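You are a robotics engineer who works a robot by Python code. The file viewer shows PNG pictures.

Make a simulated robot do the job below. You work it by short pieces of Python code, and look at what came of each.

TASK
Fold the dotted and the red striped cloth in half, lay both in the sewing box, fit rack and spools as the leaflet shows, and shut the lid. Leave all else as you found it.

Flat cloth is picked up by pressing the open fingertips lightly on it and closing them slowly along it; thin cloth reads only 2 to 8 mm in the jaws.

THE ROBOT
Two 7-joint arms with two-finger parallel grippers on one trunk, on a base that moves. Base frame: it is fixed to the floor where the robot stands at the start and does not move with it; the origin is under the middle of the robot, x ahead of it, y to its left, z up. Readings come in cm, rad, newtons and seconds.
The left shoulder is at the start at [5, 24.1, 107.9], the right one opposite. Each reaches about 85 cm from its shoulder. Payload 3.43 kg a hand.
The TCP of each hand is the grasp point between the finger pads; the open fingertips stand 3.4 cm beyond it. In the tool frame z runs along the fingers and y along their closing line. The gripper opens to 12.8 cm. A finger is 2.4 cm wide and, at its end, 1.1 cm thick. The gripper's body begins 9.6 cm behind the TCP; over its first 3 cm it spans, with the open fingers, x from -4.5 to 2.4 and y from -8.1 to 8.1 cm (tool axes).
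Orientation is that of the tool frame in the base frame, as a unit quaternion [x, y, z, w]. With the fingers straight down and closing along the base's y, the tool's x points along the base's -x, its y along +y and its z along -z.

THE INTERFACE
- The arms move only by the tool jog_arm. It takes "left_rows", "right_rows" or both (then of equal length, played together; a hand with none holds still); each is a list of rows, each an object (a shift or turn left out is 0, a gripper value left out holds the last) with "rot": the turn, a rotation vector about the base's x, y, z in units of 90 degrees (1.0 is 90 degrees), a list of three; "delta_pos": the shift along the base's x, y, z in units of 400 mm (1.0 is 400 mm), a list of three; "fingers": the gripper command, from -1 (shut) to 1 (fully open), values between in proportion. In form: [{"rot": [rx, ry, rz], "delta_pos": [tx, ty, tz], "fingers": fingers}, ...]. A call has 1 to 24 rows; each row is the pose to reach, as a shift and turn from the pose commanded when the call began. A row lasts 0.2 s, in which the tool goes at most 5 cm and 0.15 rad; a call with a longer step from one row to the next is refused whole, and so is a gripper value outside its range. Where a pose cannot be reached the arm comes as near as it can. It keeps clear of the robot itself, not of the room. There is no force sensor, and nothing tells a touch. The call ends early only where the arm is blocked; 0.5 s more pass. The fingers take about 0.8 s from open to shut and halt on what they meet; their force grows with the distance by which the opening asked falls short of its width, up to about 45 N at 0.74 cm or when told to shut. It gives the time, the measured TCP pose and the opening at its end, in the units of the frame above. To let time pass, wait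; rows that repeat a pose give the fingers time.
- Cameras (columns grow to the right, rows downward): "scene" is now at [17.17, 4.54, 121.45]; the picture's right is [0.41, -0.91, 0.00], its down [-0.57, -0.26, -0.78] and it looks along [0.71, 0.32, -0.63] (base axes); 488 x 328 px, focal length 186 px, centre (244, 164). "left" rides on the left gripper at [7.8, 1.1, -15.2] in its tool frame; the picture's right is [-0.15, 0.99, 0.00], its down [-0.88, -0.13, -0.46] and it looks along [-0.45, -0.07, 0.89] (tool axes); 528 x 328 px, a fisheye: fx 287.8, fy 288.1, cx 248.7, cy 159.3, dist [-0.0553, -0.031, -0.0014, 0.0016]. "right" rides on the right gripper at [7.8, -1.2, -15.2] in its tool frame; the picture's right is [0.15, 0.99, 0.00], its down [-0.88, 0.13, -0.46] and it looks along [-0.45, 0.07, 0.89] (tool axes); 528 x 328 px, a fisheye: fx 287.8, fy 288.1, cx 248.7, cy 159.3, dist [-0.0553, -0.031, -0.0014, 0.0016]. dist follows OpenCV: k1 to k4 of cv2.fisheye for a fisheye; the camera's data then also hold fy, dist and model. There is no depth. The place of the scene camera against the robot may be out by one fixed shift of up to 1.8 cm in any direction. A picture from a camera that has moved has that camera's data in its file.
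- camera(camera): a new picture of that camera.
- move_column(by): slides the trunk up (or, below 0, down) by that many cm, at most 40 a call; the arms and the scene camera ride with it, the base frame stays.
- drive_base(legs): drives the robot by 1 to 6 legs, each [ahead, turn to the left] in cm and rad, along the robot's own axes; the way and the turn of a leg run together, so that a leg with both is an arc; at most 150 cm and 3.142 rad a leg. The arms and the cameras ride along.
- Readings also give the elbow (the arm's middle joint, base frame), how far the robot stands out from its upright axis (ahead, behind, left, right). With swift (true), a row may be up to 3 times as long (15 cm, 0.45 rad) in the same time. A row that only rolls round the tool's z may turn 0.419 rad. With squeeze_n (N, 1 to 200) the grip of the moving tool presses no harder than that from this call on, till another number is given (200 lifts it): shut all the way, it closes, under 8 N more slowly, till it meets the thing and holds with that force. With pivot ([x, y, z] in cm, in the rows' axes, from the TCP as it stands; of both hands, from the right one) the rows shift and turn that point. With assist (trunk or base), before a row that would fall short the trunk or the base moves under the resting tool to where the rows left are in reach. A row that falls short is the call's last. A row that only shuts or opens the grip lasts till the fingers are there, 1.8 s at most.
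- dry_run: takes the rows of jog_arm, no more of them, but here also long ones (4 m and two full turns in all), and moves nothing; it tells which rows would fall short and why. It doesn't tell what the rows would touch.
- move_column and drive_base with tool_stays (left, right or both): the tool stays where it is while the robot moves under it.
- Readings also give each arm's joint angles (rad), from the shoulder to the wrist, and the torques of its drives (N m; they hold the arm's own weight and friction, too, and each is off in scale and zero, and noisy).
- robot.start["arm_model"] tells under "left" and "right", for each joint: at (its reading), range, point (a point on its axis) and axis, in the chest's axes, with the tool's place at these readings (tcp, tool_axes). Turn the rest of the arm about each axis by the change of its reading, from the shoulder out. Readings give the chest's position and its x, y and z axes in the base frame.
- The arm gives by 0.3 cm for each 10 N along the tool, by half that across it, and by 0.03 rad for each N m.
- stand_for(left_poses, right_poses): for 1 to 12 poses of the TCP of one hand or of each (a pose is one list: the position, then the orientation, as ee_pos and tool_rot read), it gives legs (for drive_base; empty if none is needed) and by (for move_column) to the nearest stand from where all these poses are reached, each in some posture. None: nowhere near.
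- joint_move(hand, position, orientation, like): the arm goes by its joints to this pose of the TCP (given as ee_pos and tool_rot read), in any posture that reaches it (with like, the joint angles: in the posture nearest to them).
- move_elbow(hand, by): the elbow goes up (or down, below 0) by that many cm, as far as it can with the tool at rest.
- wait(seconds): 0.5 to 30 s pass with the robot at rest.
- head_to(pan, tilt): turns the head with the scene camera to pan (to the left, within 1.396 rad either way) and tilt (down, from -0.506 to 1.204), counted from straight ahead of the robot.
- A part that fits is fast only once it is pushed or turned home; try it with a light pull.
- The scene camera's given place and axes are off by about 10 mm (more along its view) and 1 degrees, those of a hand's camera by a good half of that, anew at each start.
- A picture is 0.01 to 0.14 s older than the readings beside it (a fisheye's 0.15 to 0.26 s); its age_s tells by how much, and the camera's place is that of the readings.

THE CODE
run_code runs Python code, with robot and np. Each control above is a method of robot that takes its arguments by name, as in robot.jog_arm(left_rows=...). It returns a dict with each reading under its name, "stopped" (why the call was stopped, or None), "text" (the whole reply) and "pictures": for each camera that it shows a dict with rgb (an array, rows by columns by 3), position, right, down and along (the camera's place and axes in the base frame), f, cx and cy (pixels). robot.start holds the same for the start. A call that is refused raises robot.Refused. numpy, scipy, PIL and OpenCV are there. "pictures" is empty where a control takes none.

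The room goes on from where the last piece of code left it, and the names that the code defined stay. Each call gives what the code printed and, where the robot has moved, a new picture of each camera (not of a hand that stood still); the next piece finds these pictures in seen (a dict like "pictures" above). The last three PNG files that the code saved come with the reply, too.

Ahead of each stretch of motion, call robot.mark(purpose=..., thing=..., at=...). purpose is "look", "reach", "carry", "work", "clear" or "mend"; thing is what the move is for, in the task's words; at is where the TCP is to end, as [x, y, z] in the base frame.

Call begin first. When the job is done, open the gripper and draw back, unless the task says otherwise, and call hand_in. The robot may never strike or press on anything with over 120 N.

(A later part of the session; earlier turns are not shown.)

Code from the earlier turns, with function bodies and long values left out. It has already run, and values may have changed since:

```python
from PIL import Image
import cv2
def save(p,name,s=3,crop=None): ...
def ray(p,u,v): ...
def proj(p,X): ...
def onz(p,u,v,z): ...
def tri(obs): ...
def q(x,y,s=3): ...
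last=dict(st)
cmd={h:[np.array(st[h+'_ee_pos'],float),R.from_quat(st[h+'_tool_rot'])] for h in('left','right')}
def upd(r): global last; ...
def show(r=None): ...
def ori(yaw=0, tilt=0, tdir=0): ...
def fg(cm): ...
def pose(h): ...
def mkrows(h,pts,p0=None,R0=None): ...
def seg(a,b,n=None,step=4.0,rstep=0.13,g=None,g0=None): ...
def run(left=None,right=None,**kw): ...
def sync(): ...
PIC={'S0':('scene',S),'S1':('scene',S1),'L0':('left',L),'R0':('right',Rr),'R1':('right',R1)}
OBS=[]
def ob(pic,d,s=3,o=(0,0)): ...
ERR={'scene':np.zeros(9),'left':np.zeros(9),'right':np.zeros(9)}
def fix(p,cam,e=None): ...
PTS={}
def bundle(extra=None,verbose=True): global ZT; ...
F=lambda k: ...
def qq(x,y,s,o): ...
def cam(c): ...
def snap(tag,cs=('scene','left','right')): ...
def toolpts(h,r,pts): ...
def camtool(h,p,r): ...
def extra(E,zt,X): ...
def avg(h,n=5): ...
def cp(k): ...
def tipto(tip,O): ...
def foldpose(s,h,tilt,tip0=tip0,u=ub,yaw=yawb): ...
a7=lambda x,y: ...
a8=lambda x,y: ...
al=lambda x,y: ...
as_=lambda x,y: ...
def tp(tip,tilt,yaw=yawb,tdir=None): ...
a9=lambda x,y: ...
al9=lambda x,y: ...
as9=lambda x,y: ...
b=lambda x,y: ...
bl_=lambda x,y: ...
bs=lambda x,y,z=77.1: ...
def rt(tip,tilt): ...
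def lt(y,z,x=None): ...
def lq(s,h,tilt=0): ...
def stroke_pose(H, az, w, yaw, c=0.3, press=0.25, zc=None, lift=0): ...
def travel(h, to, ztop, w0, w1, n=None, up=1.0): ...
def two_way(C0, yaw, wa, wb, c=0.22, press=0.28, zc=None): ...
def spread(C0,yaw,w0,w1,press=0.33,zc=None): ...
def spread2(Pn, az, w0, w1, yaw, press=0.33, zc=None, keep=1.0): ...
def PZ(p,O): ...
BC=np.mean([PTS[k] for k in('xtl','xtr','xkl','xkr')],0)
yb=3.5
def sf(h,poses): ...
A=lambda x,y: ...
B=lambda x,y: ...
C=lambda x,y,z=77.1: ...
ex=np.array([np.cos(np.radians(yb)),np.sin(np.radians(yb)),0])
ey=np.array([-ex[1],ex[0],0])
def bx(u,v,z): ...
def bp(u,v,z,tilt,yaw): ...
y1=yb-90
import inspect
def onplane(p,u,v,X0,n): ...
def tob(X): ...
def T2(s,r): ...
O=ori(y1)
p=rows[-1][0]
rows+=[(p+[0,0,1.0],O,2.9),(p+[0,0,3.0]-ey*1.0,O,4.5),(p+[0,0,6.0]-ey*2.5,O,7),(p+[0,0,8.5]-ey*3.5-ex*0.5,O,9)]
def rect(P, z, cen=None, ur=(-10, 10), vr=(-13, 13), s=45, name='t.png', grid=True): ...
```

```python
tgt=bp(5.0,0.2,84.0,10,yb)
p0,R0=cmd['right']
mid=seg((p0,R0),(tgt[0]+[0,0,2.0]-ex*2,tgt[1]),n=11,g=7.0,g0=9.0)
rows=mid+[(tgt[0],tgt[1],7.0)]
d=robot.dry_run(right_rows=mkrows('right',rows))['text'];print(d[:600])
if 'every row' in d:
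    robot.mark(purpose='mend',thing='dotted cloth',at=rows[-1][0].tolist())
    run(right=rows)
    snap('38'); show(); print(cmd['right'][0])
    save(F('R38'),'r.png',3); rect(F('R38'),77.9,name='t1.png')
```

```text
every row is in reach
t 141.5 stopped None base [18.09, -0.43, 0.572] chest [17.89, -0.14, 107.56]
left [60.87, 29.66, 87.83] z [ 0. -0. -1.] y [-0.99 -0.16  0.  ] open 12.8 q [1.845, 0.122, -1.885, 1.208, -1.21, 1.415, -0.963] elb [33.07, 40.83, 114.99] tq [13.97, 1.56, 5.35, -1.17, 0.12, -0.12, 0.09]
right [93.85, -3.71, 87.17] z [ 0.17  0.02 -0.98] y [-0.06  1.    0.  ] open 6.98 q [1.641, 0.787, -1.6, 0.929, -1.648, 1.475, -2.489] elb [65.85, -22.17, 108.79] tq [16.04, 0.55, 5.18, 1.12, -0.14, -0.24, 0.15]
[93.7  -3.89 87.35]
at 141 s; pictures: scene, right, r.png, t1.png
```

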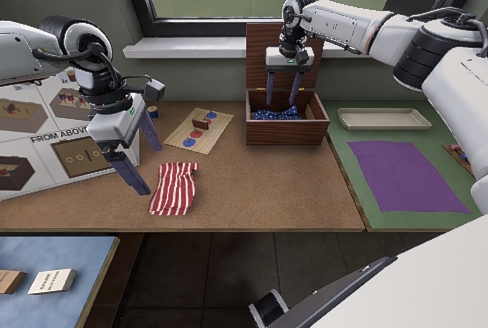

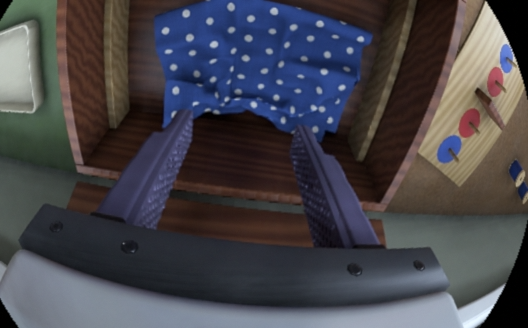

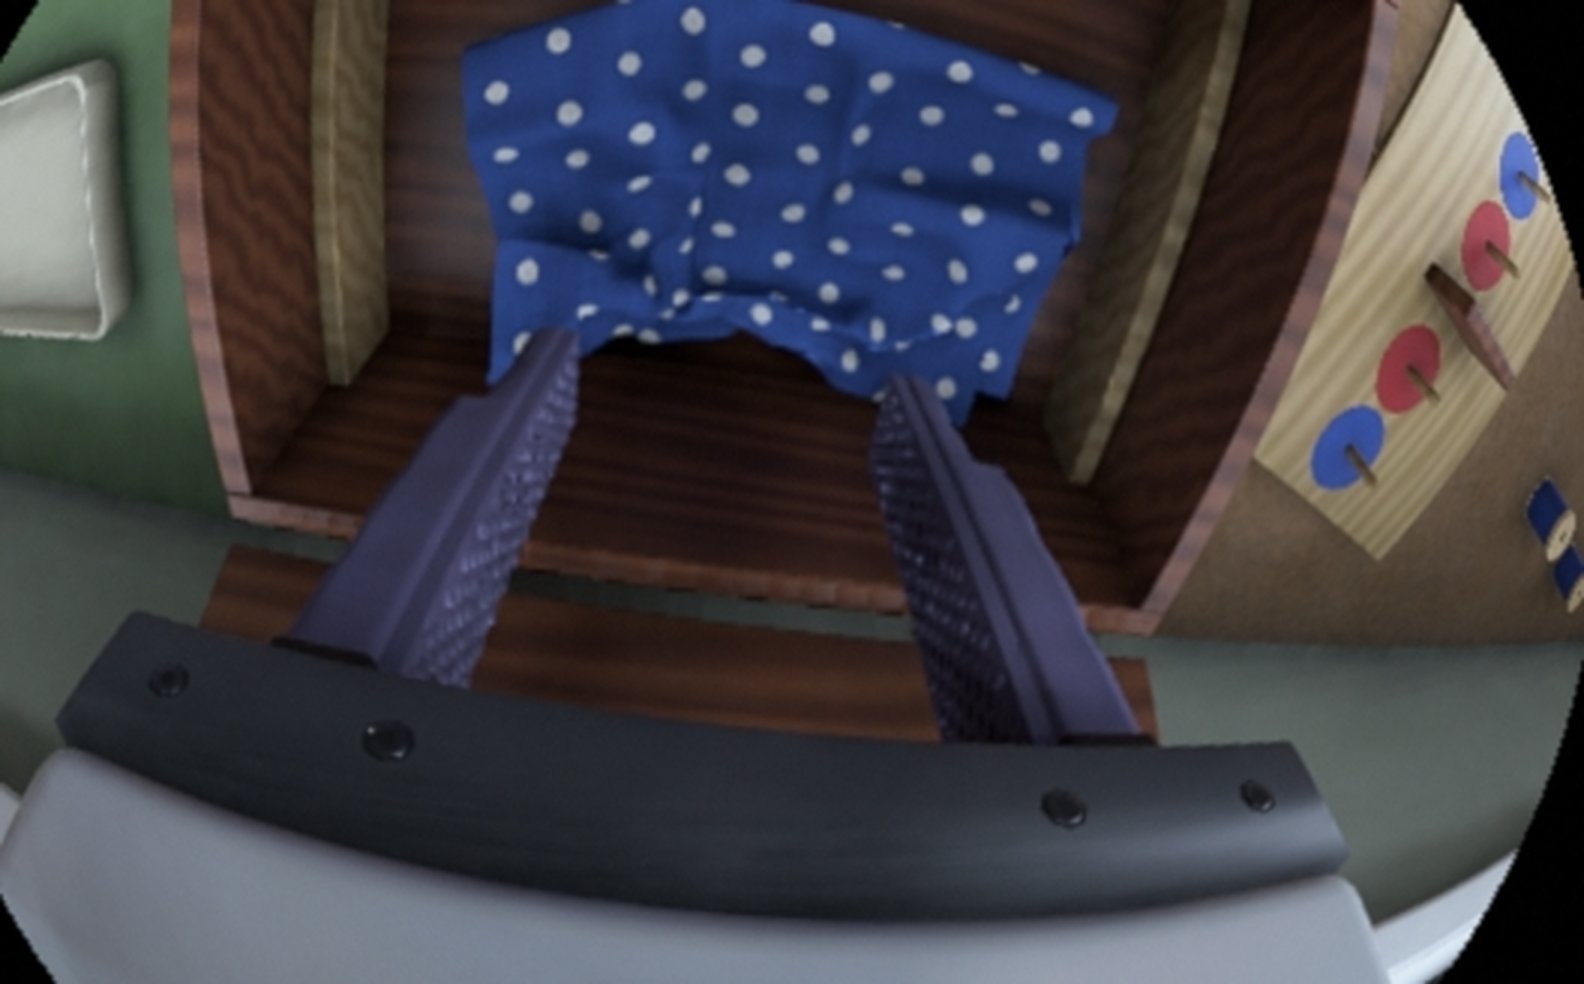

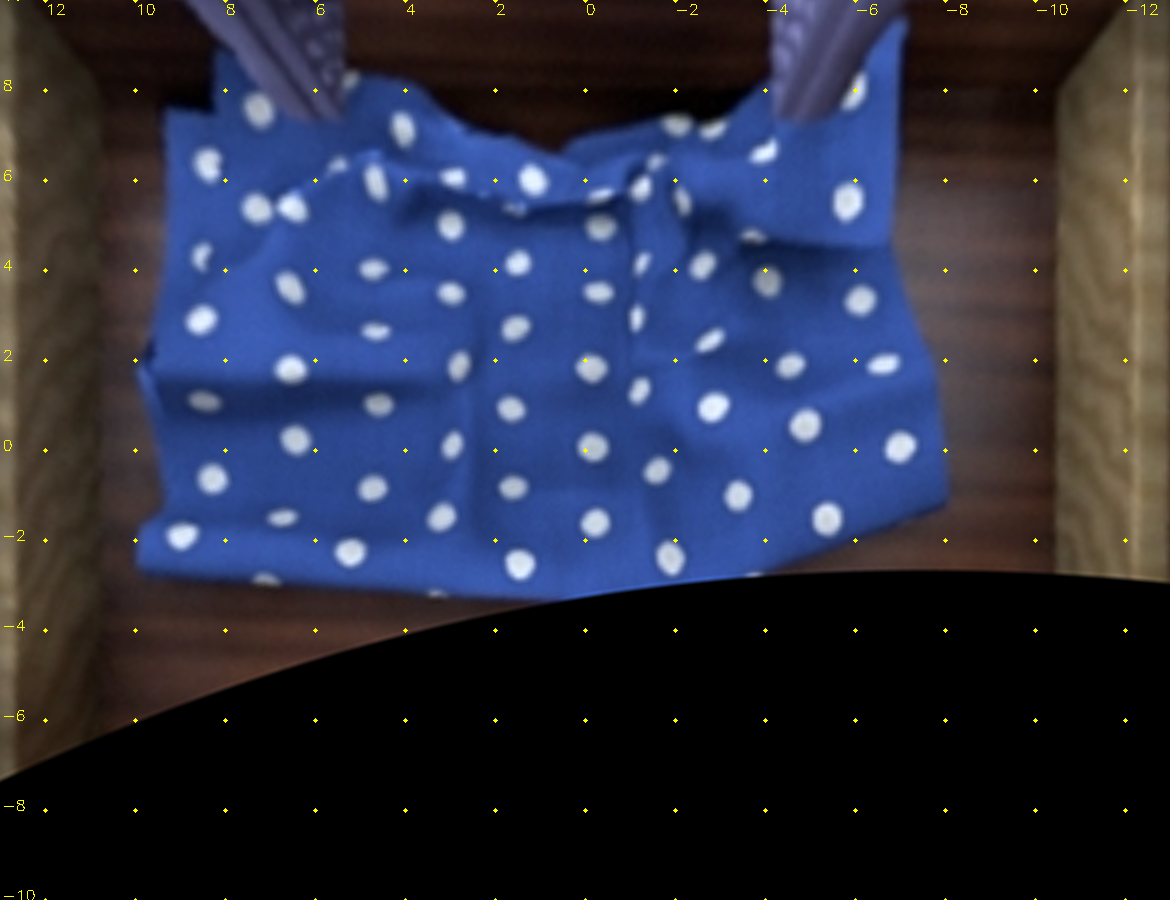

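```python
snap('38')
def unrect(P,x,y,z=77.9,s=45,ur=(-10,10),vr=(-13,13)):
    return proj(P,bx(ur[1]-y/s,vr[1]-x/s,z))
A,B=F('R37'),F('R38')
pairs={'fold dot':((565,596),(520,564)),'fold dot2':((713,586),(670,558)),'d3':((550,512),(513,487)),'d4':((880,550),(827,520)),'d5':((958,482),(900,447)),'fold far':((1003,527),(948,502)),
'd6':((918,247),(848,202)),'d7':((836,201),(764,152)),'d8':((576,204),(533,180)),'d9':((501,206),(453,178)),'d10':((445,155),(403,129)),'d11':((294,131),(259,110)),'d12':((236,182),(208,165)),
'botnear':((197,130),(166,110)),'topnear':((258,78),(218,52)),'bdot':((717,142),(677,125)),'tdot':((757,152),(712,128)),'notch':((598,172),(565,152)),'d13':((555,283),(517,263)),'d14':((766,440),(714,408)),'d15':((257,358),(202,320)),'d16':((342,404),(291,369)),'d17':((815,306),(768,282))}
for n,(a,b) in pairs.items():
    X,e=tri([(A,*unrect(A,*a)),(B,*unrect(B,*b))]);print(n,tob(X),e)
save(B,'r.png',8,(140,60,300,160))
```

```text
fold dot [-3.    1.13 81.64] [array([-0., -0.]), array([0., 0.])]
fold dot2 [-2.84 -1.69 81.6 ] [array([-0.4, -0.4]), array([-0.5,  0.5])]
d3 [-1.41  1.31 80.94] [array([-0.2, -0.2]), array([-0.2,  0.2])]
d4 [-2.19 -4.52 82.28] [array([-1. , -1.2]), array([-1.4,  1.3])]
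d5 [-0.95 -5.75 82.65] [array([-1. , -1.5]), array([-1.7,  1.6])]
fold far [-1.81 -6.76 82.23] [array([-1.3, -1.8]), array([-2.1,  2. ])]
d6 [ 3.21 -4.78 83.04] [array([-1.2, -2.1]), array([-2.2,  2. ])]
d7 [ 4.03 -3.31 83.1 ] [array([-1.2, -1.9]), array([-2. ,  1.8])]
d8 [ 4.59  0.86 80.93] [array([-0.8, -1.1]), array([-1.1,  1. ])]
d9 [ 4.48  2.37 81.21] [array([-0.8, -1.1]), array([-1.1,  1. ])]
d10 [ 5.61  3.41 80.81] [array([-0.7, -0.9]), array([-0.8,  0.8])]
d11 [ 6.28  6.41 80.24] [array([-0.5, -0.6]), array([-0.6,  0.5])]
d12 [ 5.39  7.61 79.81] [array([-0.3, -0.4]), array([-0.4,  0.3])]
botnear [ 6.41  8.39 79.98] [array([-0.3, -0.4]), array([-0.3,  0.3])]
topnear [ 7.25  7.11 80.54] [array([-0.5, -0.6]), array([-0.5,  0.5])]
bdot [ 5.88 -1.97 80.59] [array([-1. , -1.6]), array([-1.6,  1.4])]
tdot [ 5.53 -2.6  81.09] [array([-1. , -1.5]), array([-1.5,  1.4])]
notch [ 5.41  0.29 80.34] [array([-0.6, -0.8]), array([-0.8,  0.8])]
d13 [ 3.1   1.21 80.62] [array([-0.8, -1. ]), array([-1. ,  0.9])]
d14 [-0.12 -2.51 82.02] [array([-0.8, -1. ]), array([-1.2,  1.1])]
d15 [ 1.54  7.02 81.64] [array([-0.1, -0.1]), array([-0.1,  0.1])]
d16 [ 0.67  5.4  81.54] [array([-0.2, -0.2]), array([-0.1,  0.2])]
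d17 [ 2.47 -3.63 81.37] [array([-1. , -1.5]), array([-1.6,  1.5])]
at 141 s; pictures: r.png
```

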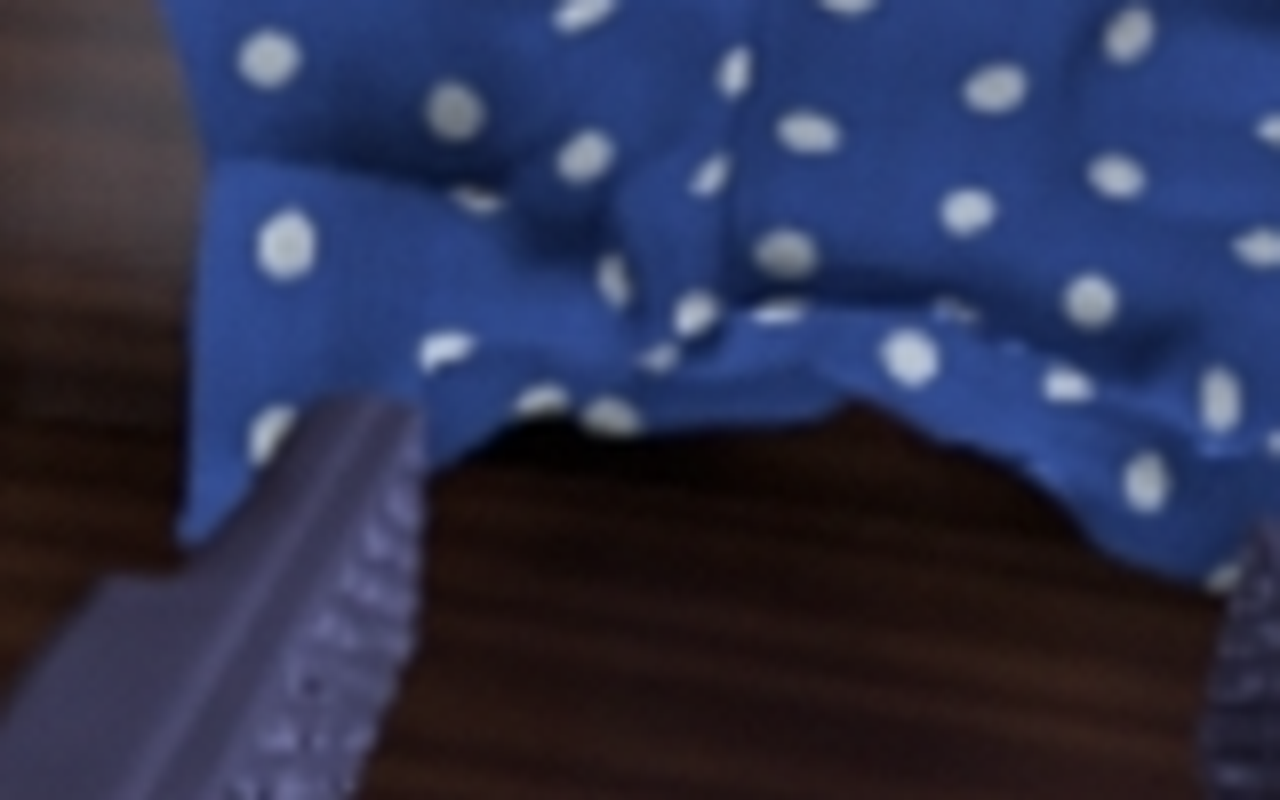

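```python
def mosaic(items,name,s=8,half=14,cols=5):
    tiles=[]
    for key,X,lab in items:
        P=F(key);u,v=proj(P,X) if len(X)==3 else X
        x0,y0=int(round(u))-half,int(round(v))-half
        a=np.pad(np.asarray(P['rgb']),((60,60),(60,60),(0,0)))[y0+60:y0+60+2*half,x0+60:x0+60+2*half]
        if a.shape[0]!=2*half or a.shape[1]!=2*half: continue
        a=np.clip(a.astype(float)*1.4,0,255).astype(np.uint8)
        t=cv2.resize(a,None,fx=s,fy=s,interpolation=cv2.INTER_CUBIC)
        cv2.circle(t,(int((u-x0+.5)*s),int((v-y0+.5)*s)),3,(0,255,0),1)
        cv2.putText(t,f'{key} {lab} {x0},{y0}',(2,12),0,.42,(255,255,0),1)
        t[-1]=255;t[:,-1]=255
        tiles.append(t)
    while len(tiles)%cols: tiles.append(np.zeros_like(tiles[0]))
    Image.fromarray(np.vstack([np.hstack(tiles[i:i+cols]) for i in range(0,len(tiles),cols)])).save(name)
it=[]
for k in ('R31','R33','R34','R35','R36','R37','R38'):
    for n in ('xtl','xtr','xkl','xkr','k4','pb2','pr1'):
        u,v=proj(F(k),PTS[n])
        if 5<u<523 and 0<v<235: it.append((k,PTS[n],n))
mosaic(it,'m.png',cols=6)
print([(o[0],o[1]) for o in OBS if o[0][0]=='R']); print(ERR)
```

```text
[('R0', 'rnl'), ('R0', 'rnr'), ('R0', 'bnl'), ('R1', 'rnl'), ('R1', 'rnr'), ('R1', 'bnl'), ('R1', 'bnr'), ('R2', 'rnl'), ('R2', 'rnr'), ('R2', 'rfl'), ('R2', 'rfr'), ('R2', 'bnl'), ('R2', 'bnr'), ('R2', 'bfl'), ('R2', 'bfr'), ('R2', 'k1'), ('R2', 'k2'), ('R2', 'xbr'), ('R2', 'xtr'), ('R2', 'sp1'), ('R2', 'sp2'), ('R2', 'sp3'), ('R2', 'lf2'), ('R2', 'pb1'), ('R2', 'pr1'), ('R3', 'bnl'), ('R3', 'bnr'), ('R3', 'bfl'), ('R3', 'bfr'), ('R3', 'rnr'), ('R3', 'rfr'), ('R3', 'k2'), ('R3', 'k1'), ('R3', 'pb1'), ('R16', 'sp3'), ('R16', 'sp4'), ('R16', 'lf2'), ('R16', 'lf1'), ('R16', 'lf3'), ('R16', 'k1'), ('R16', 'pb1'), ('R16', 'pt1'),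 ('R11', 'sp2'), ('R11', 'sp3'), ('R11', 'sp4'), ('R11', 'lf2'), ('R11', 'lf3'), ('R11', 'k1'), ('R11', 'pb1'), ('R11', 'pt1')]
{'scene': array([-0.22,  0.33, -1.12, -0.01, -0.  ,  0.01,  0.53,  0.15, -0.21]), 'left': array([ 0.31,  0.13,  0.56, -0.  , -0.01,  0.01, -0.  ,  0.  ,  0.  ]), 'right': array([ 0.42,  0.15,  0.56, -0.01,  0.  ,  0.  , -0.  , -0.  , -0.  ])}
at 141 s; pictures: m.png
```

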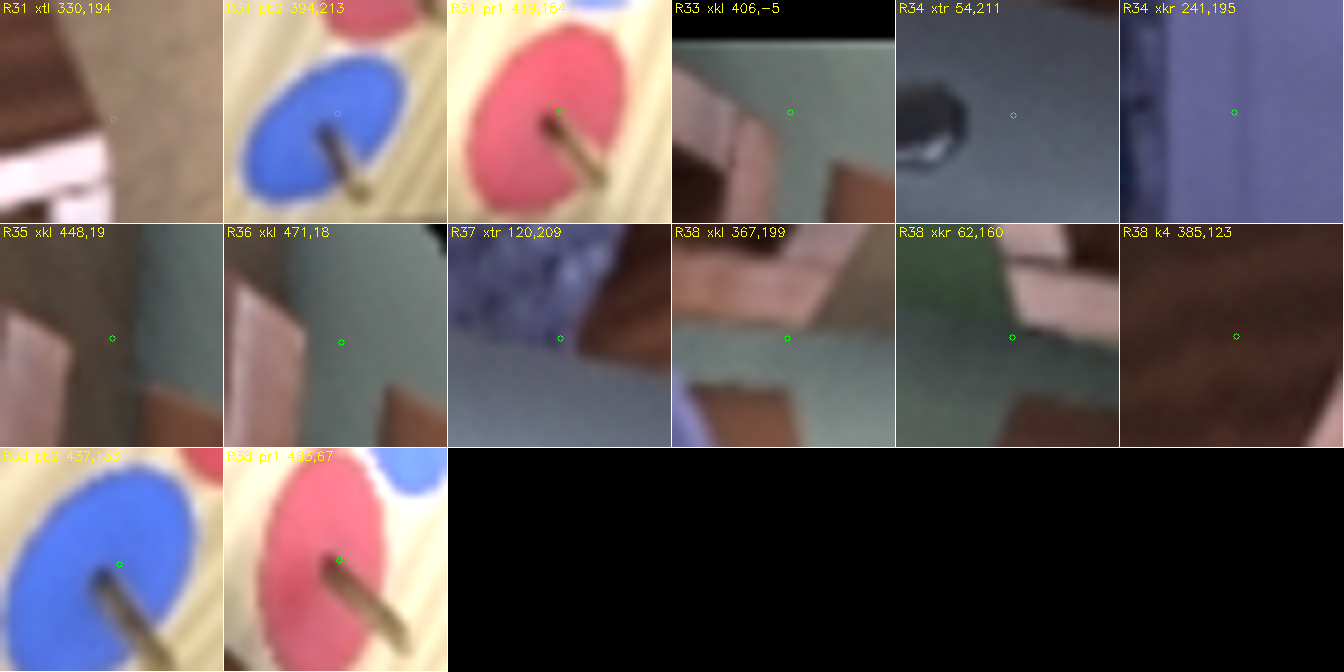

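```python
def overlay(P,lines,name,s=3,crop=None,gain=1.3):
    a=np.clip(np.asarray(P['rgb']).astype(float)*gain,0,255).astype(np.uint8)
    im=cv2.resize(a,None,fx=s,fy=s,interpolation=cv2.INTER_CUBIC)
    for L in lines:
        L=np.array(L,float)
        pts=np.vstack([np.linspace(L[i],L[i+1],25) for i in range(len(L)-1)])
        pts=pts[(pts-P['position'])@P['along']>1]
        if len(pts)==0: continue
        uv=(proj(P,pts)+.5)*s-.5
        cv2.polylines(im,[np.round(uv*16).astype(np.int32)],False,(0,255,0),1,cv2.LINE_AA,4)
    if crop: im=im[crop[1]*s:crop[3]*s,crop[0]*s:crop[2]*s]
    Image.fromarray(im).save(name)
def rectl(a,b,z): return [bx(-a,-b,z),bx(a,-b,z),bx(a,b,z),bx(-a,b,z),bx(-a,-b,z)]
BOXL=[rectl(9.55,12.45,86.07),rectl(8.75,11.65,86.07),rectl(8.75,10.9,77.4),rectl(8.2,10.9,81)]
overlay(F('R37'),BOXL,'a.png');overlay(F('R38'),BOXL,'b.png')
print(PIC['R37'][1]['position'],PIC['R37'][1].get('age_s'))
```

```text
[ 87.03   1.11 105.01] 0.246
at 141 s; pictures: a.png, b.png
```

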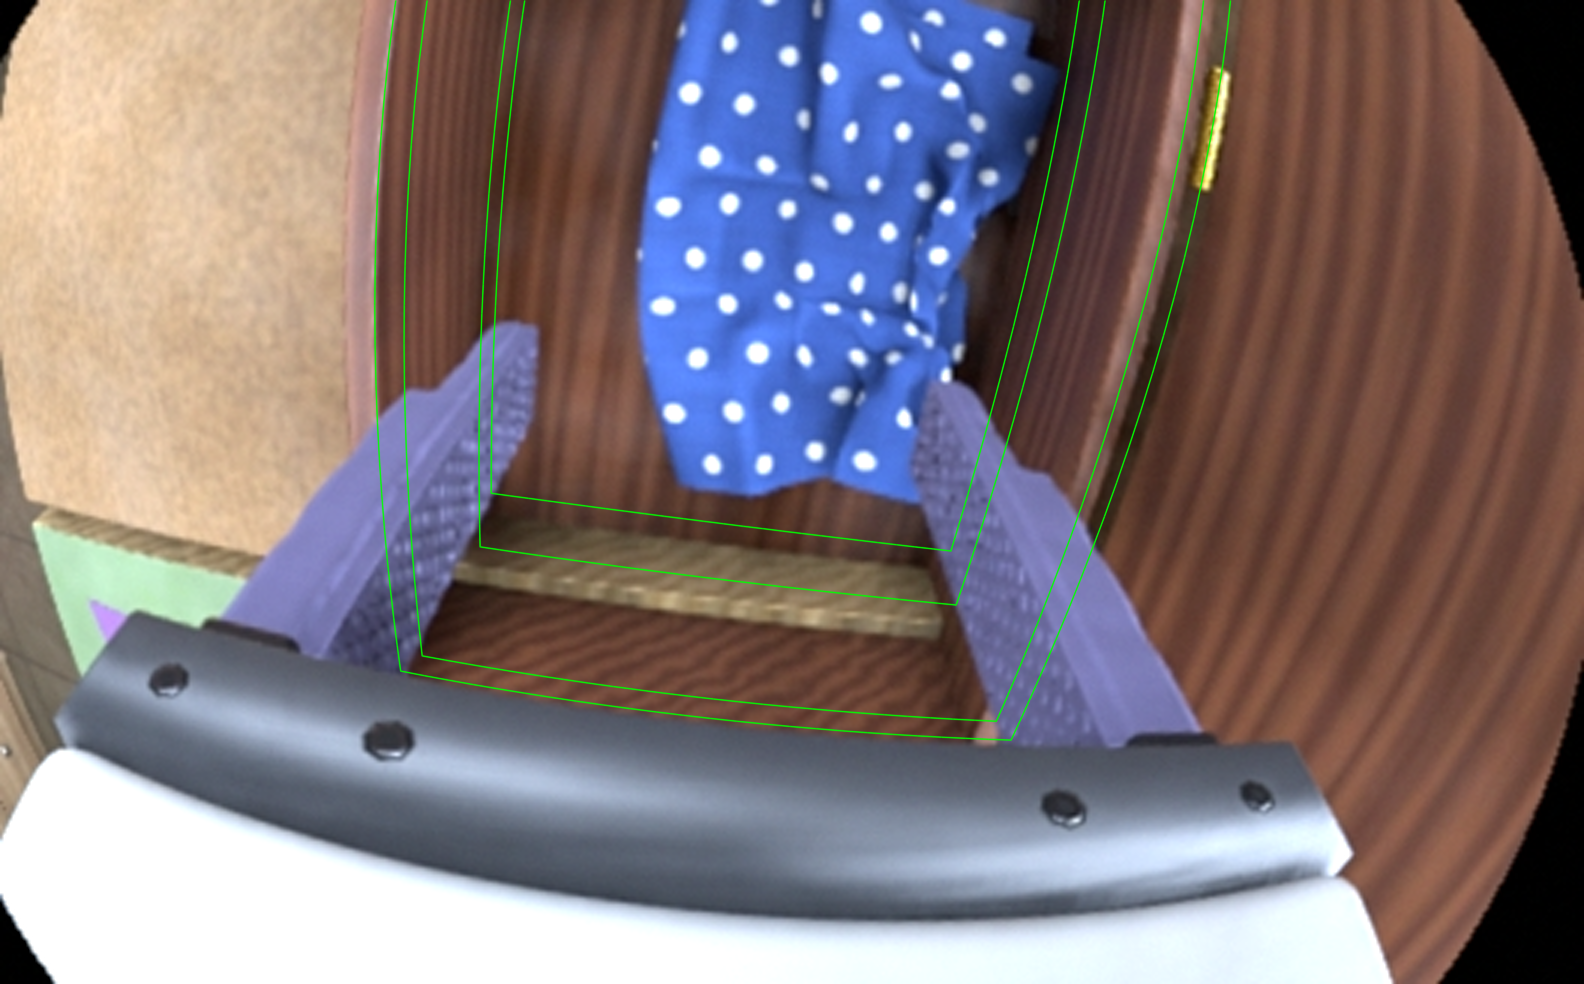

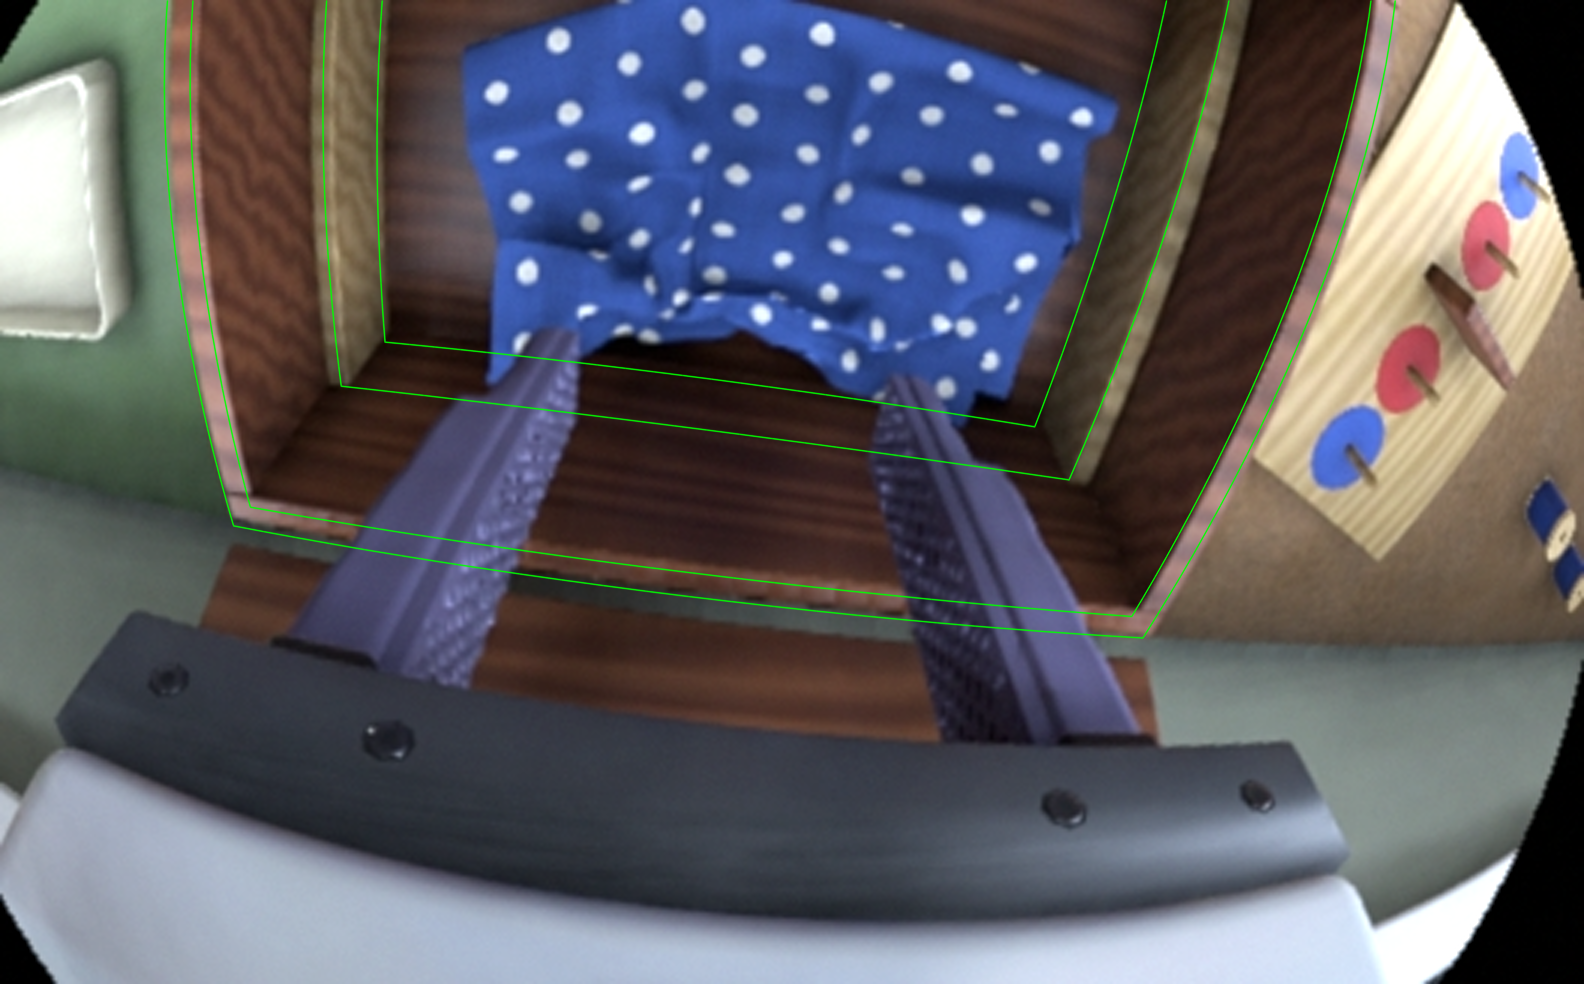

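```python
def fingers(h,p=None,O=None,w=None):
    if p is None: p,O=pose(h); w=last[h+'_opening']
    L=[]
    for s in (-1,1):
        L.append([p+O.apply([x,s*(w/2+y),z]) for x,y,z in ((-1.2,0,-5),(-1.2,0,3.4),(1.2,0,3.4),(1.2,0,-5))])
        L.append([p+O.apply([x,s*(w/2+y),3.4]) for x,y in ((-1.2,0),(-1.2,1.1),(1.2,1.1),(1.2,0))])
    return L
overlay(F('S37'),BOXL,'a.png',10,(235,70,340,150));overlay(F('S38'),BOXL+fingers('right'),'b.png',10,(235,70,340,150))
overlay(F('R38'),fingers('right'),'c.png',4,(120,80,380,200))
```

```text
at 141 s; pictures: a.png, b.png, c.png
```

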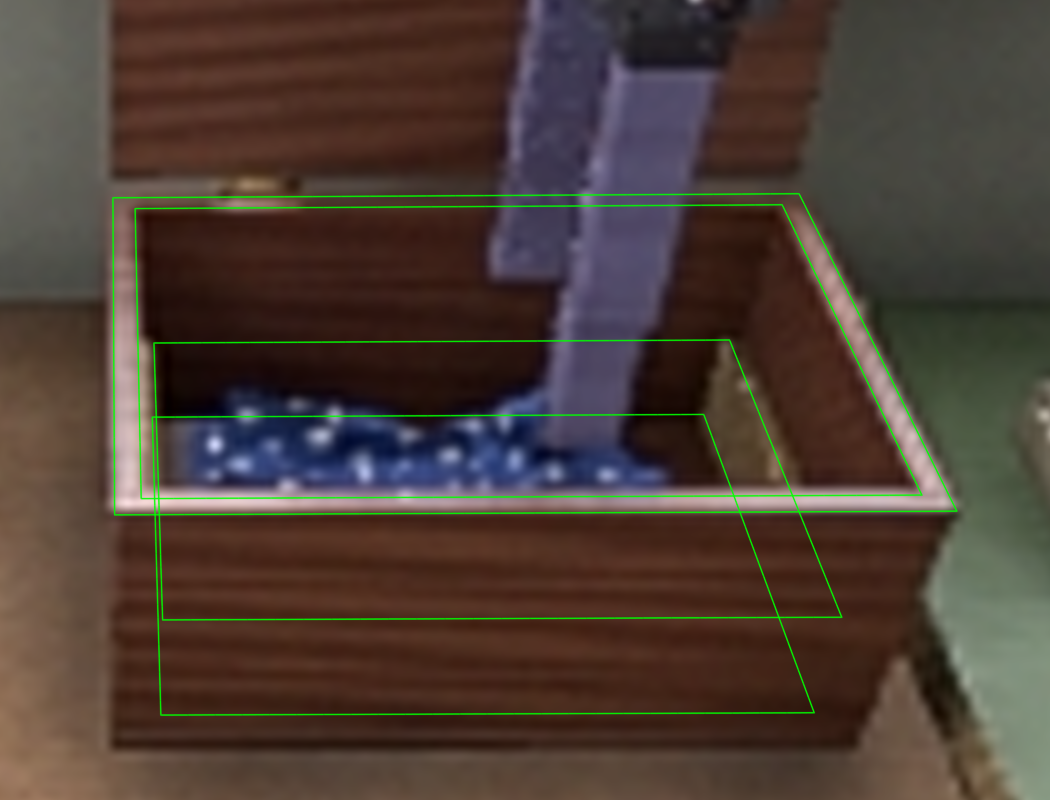

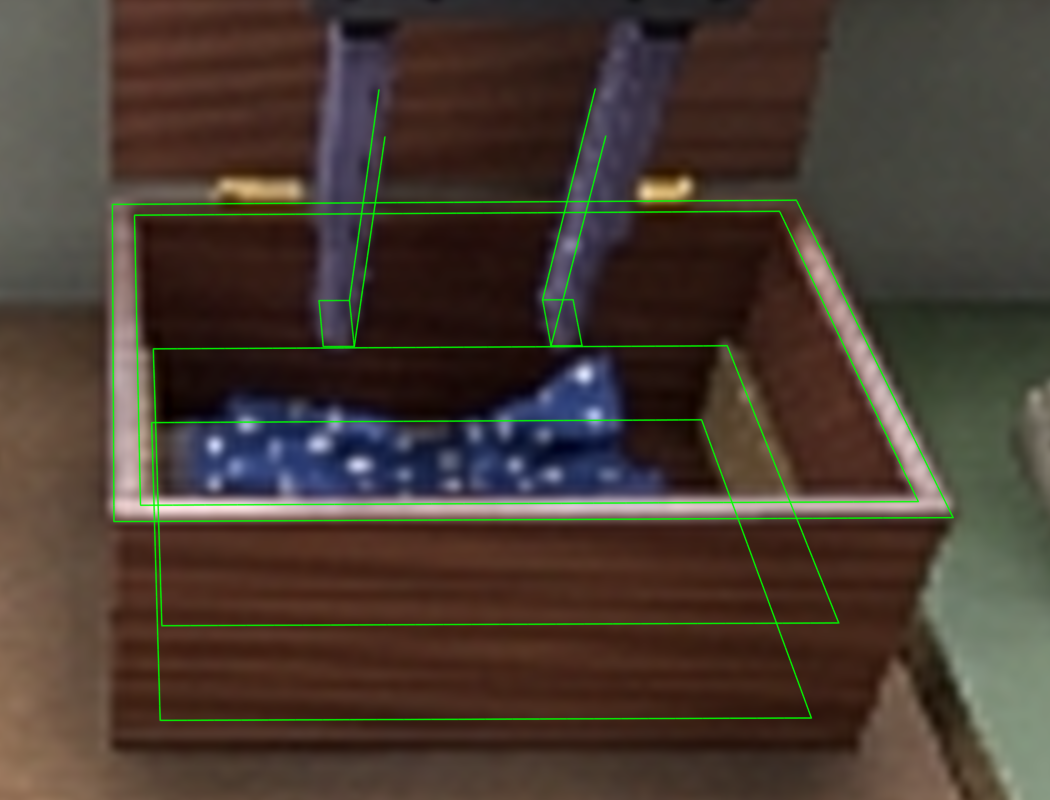

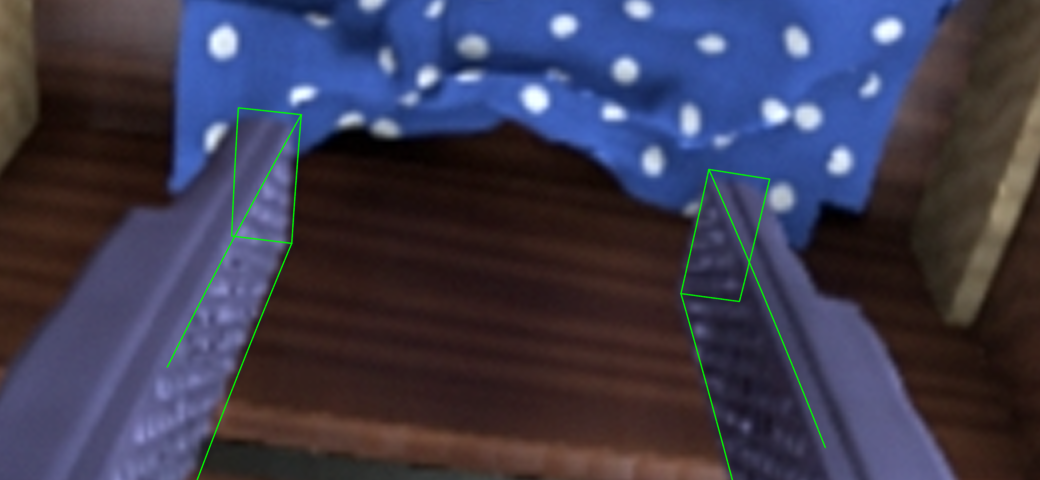

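```python
import time
def snap(tag,cs=('scene','left','right'),slp=0.45):
    time.sleep(slp)
    for c in cs: PIC[c[0].upper()+tag]=(c,cam(c))
w=5.8
rows=[(*bp(6.0,1.5,83.0,10,yb),6.2),(*bp(6.8,2.3,81.6,10,yb),w),(*bp(7.1,2.4,80.2,10,yb),w)]
robot.mark(purpose='mend',thing='dotted cloth',at=bp(7.1,2.4,77.8,10,yb)[0].tolist())
run(right=rows)
snap('39'); show(); print(cmd['right'][0])
save(F('R39'),'r.png',3); rect(F('R39'),77.9,name='t1.png')
```

```text
t 142.5 stopped None base [18.09, -0.43, 0.572] chest [17.87, -0.13, 107.56]
left [60.86, 29.66, 87.83] z [ 0. -0. -1.] y [-0.99 -0.16  0.  ] open 12.8 q [1.845, 0.122, -1.885, 1.208, -1.21, 1.415, -0.963] elb [33.32, 40.92, 115.35] tq [14.15, 1.74, 5.65, -1.57, 0.04, -0.07, 0.09]
right [95.63, -1.53, 83.32] z [ 0.17  0.01 -0.99] y [-0.06  1.    0.  ] open 5.8 q [1.564, 0.644, -1.597, 0.698, -1.641, 1.403, -2.566] elb [66.47, -17.77, 107.47] tq [18.97, 0.67, 4.45, -0.15, -0.71, -1.14, -0.09]
[95.66 -1.57 83.55]
at 143 s; pictures: scene, right, r.png, t1.png
```

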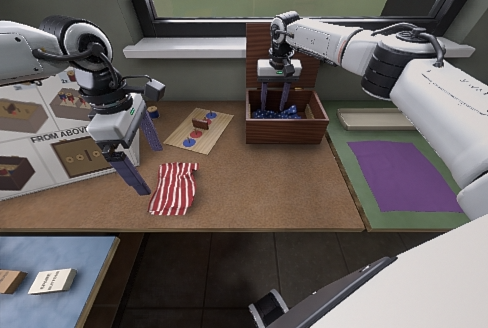

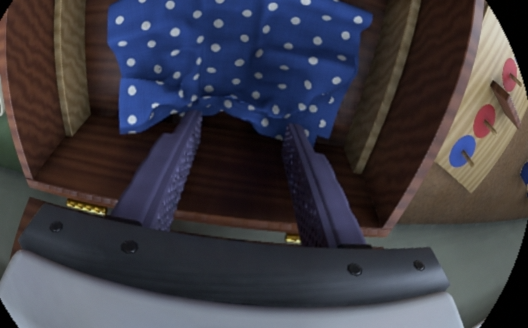

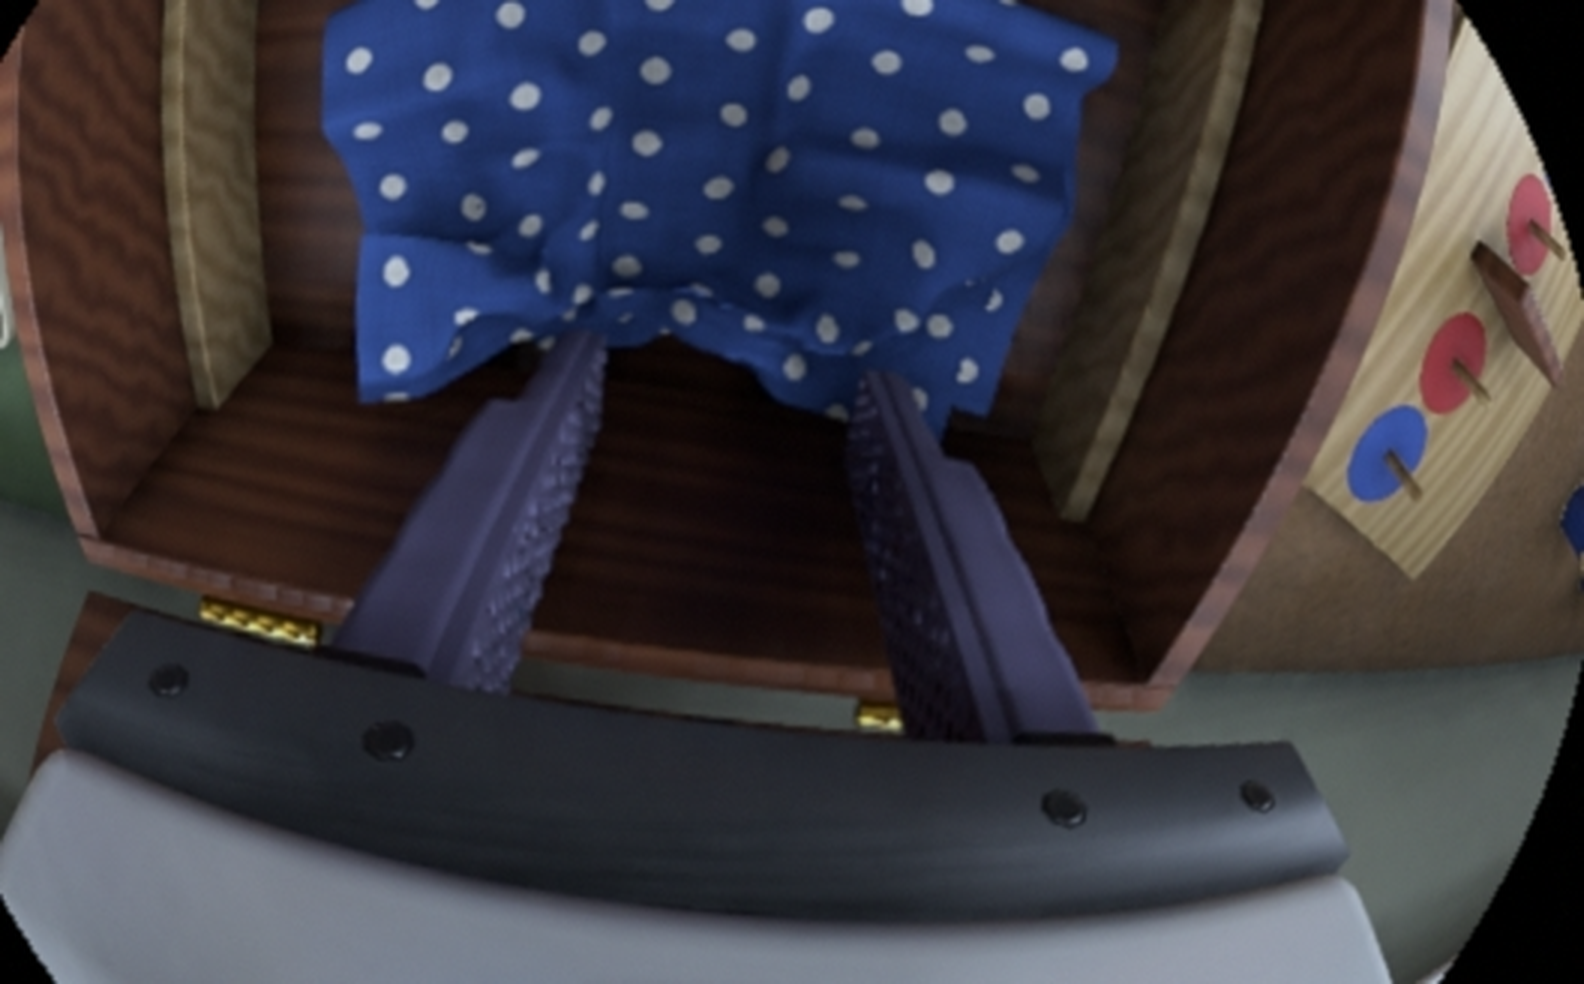

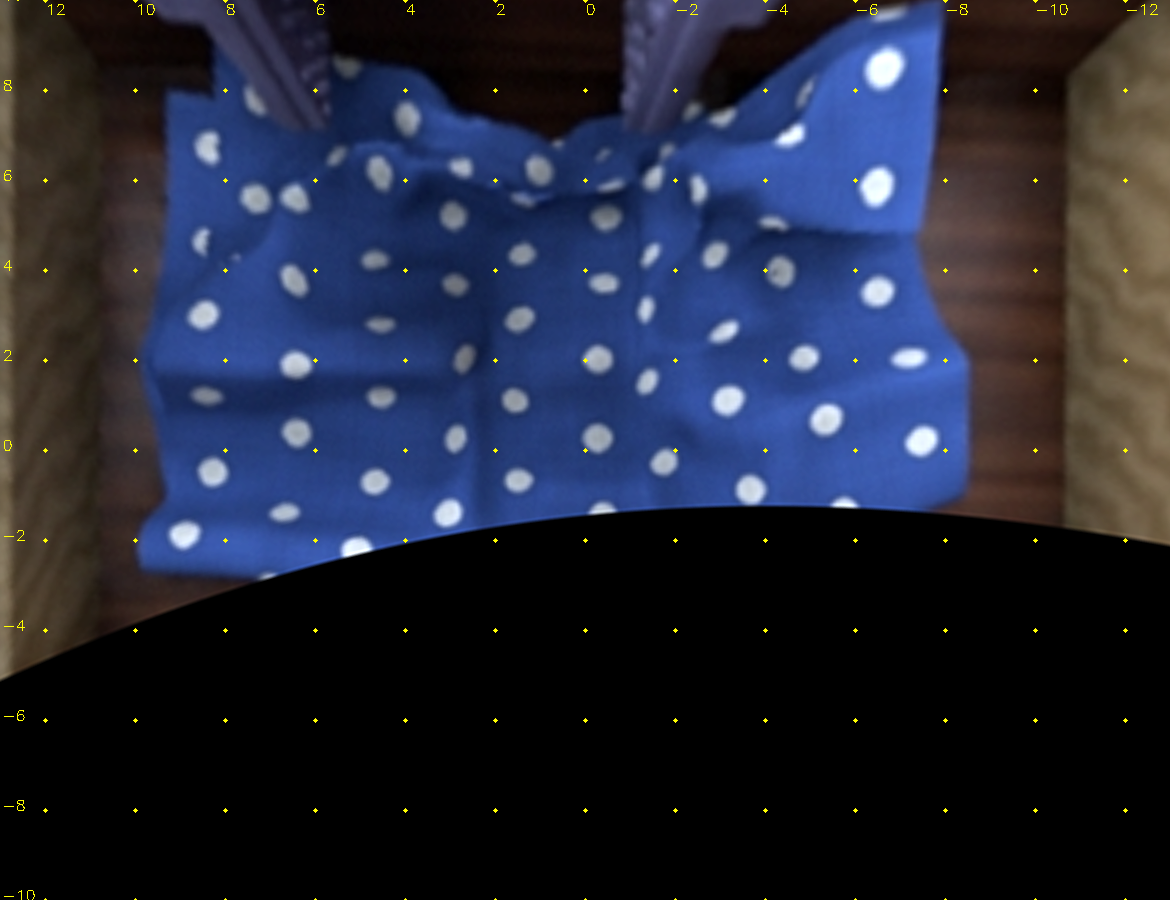

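```python
overlay(F('S39'),BOXL+fingers('right'),'a.png',8,(225,0,345,150));overlay(F('R39'),BOXL+fingers('right'),'b.png')
r=robot.wait(seconds=0.5) if False else None
print(last['text'])
```

```text
time: 142.5
left_ee_pos: [60.86, 29.66, 87.83]
left_tool_rot: [0.763, -0.646, 0.001, 0.001]
left_opening: 12.8
left_joint angles: [1.845, 0.122, -1.885, 1.208, -1.21, 1.415, -0.963]
left_joint torques: [14.15, 1.74, 5.65, -1.57, 0.04, -0.07, 0.09]
left_elbow: [33.32, 40.92, 115.35]
right_ee_pos: [95.63, -1.53, 83.32]
right_tool_rot: [-0.03, 0.996, 0.003, 0.084]
right_opening: 5.8
right_joint angles: [1.564, 0.644, -1.597, 0.698, -1.641, 1.403, -2.566]
right_joint torques: [18.97, 0.67, 4.45, -0.15, -0.71, -1.14, -0.09]
right_elbow: [66.47, -17.77, 107.47]
right joints allow a turn about the tool's z of: [5.585, -0.349]
trunk travel left (down, up): [-24.5, 15.6]
robot x, y, heading: [18.09, -0.43, 0.572]
stands out: [68.3, 28.0, 33.0, 49.5]
chest position: [17.87, -0.13, 107.56]
chest axes: [[0.8405, 0.5418, 0.0004], [-0.5418, 0.8405, -0.0003], [-0.0005, 0.0, 1.0]]
head pan, tilt: [-0.499, 0.85]
at 143 s; pictures: a.png, b.png
```

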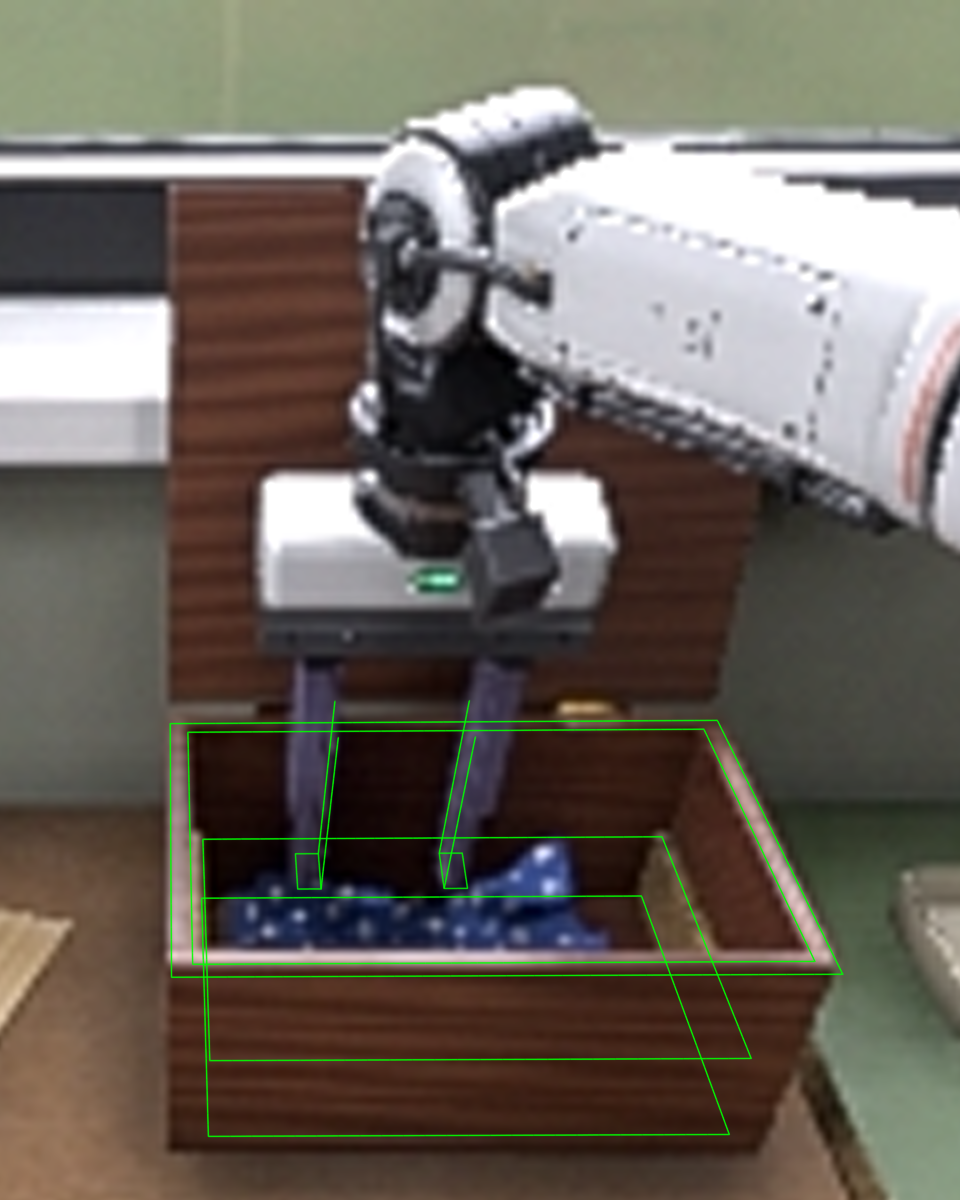

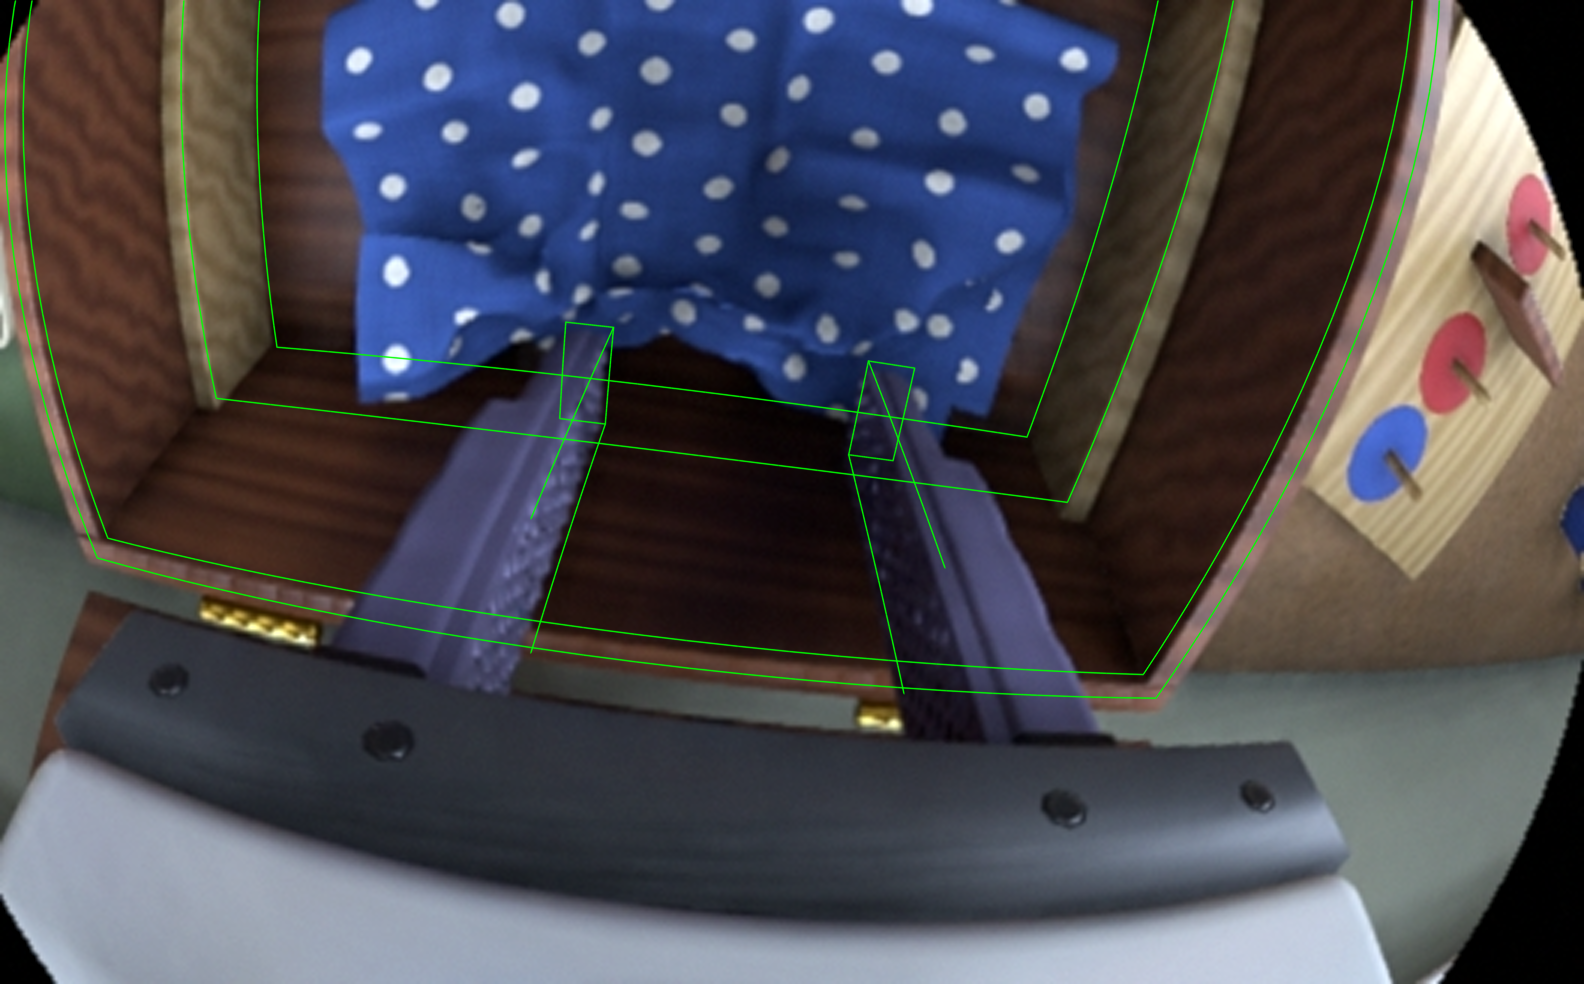

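```python
for i in range(3):
    r=robot.camera(camera='right'); print(r.get('right_joint torques'),r.get('right_ee_pos'),r.get('time'))
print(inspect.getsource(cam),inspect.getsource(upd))
```

```text
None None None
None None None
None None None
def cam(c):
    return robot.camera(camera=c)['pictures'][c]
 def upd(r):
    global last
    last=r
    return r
at 143 s; pictures: none, as the robot has not moved
```

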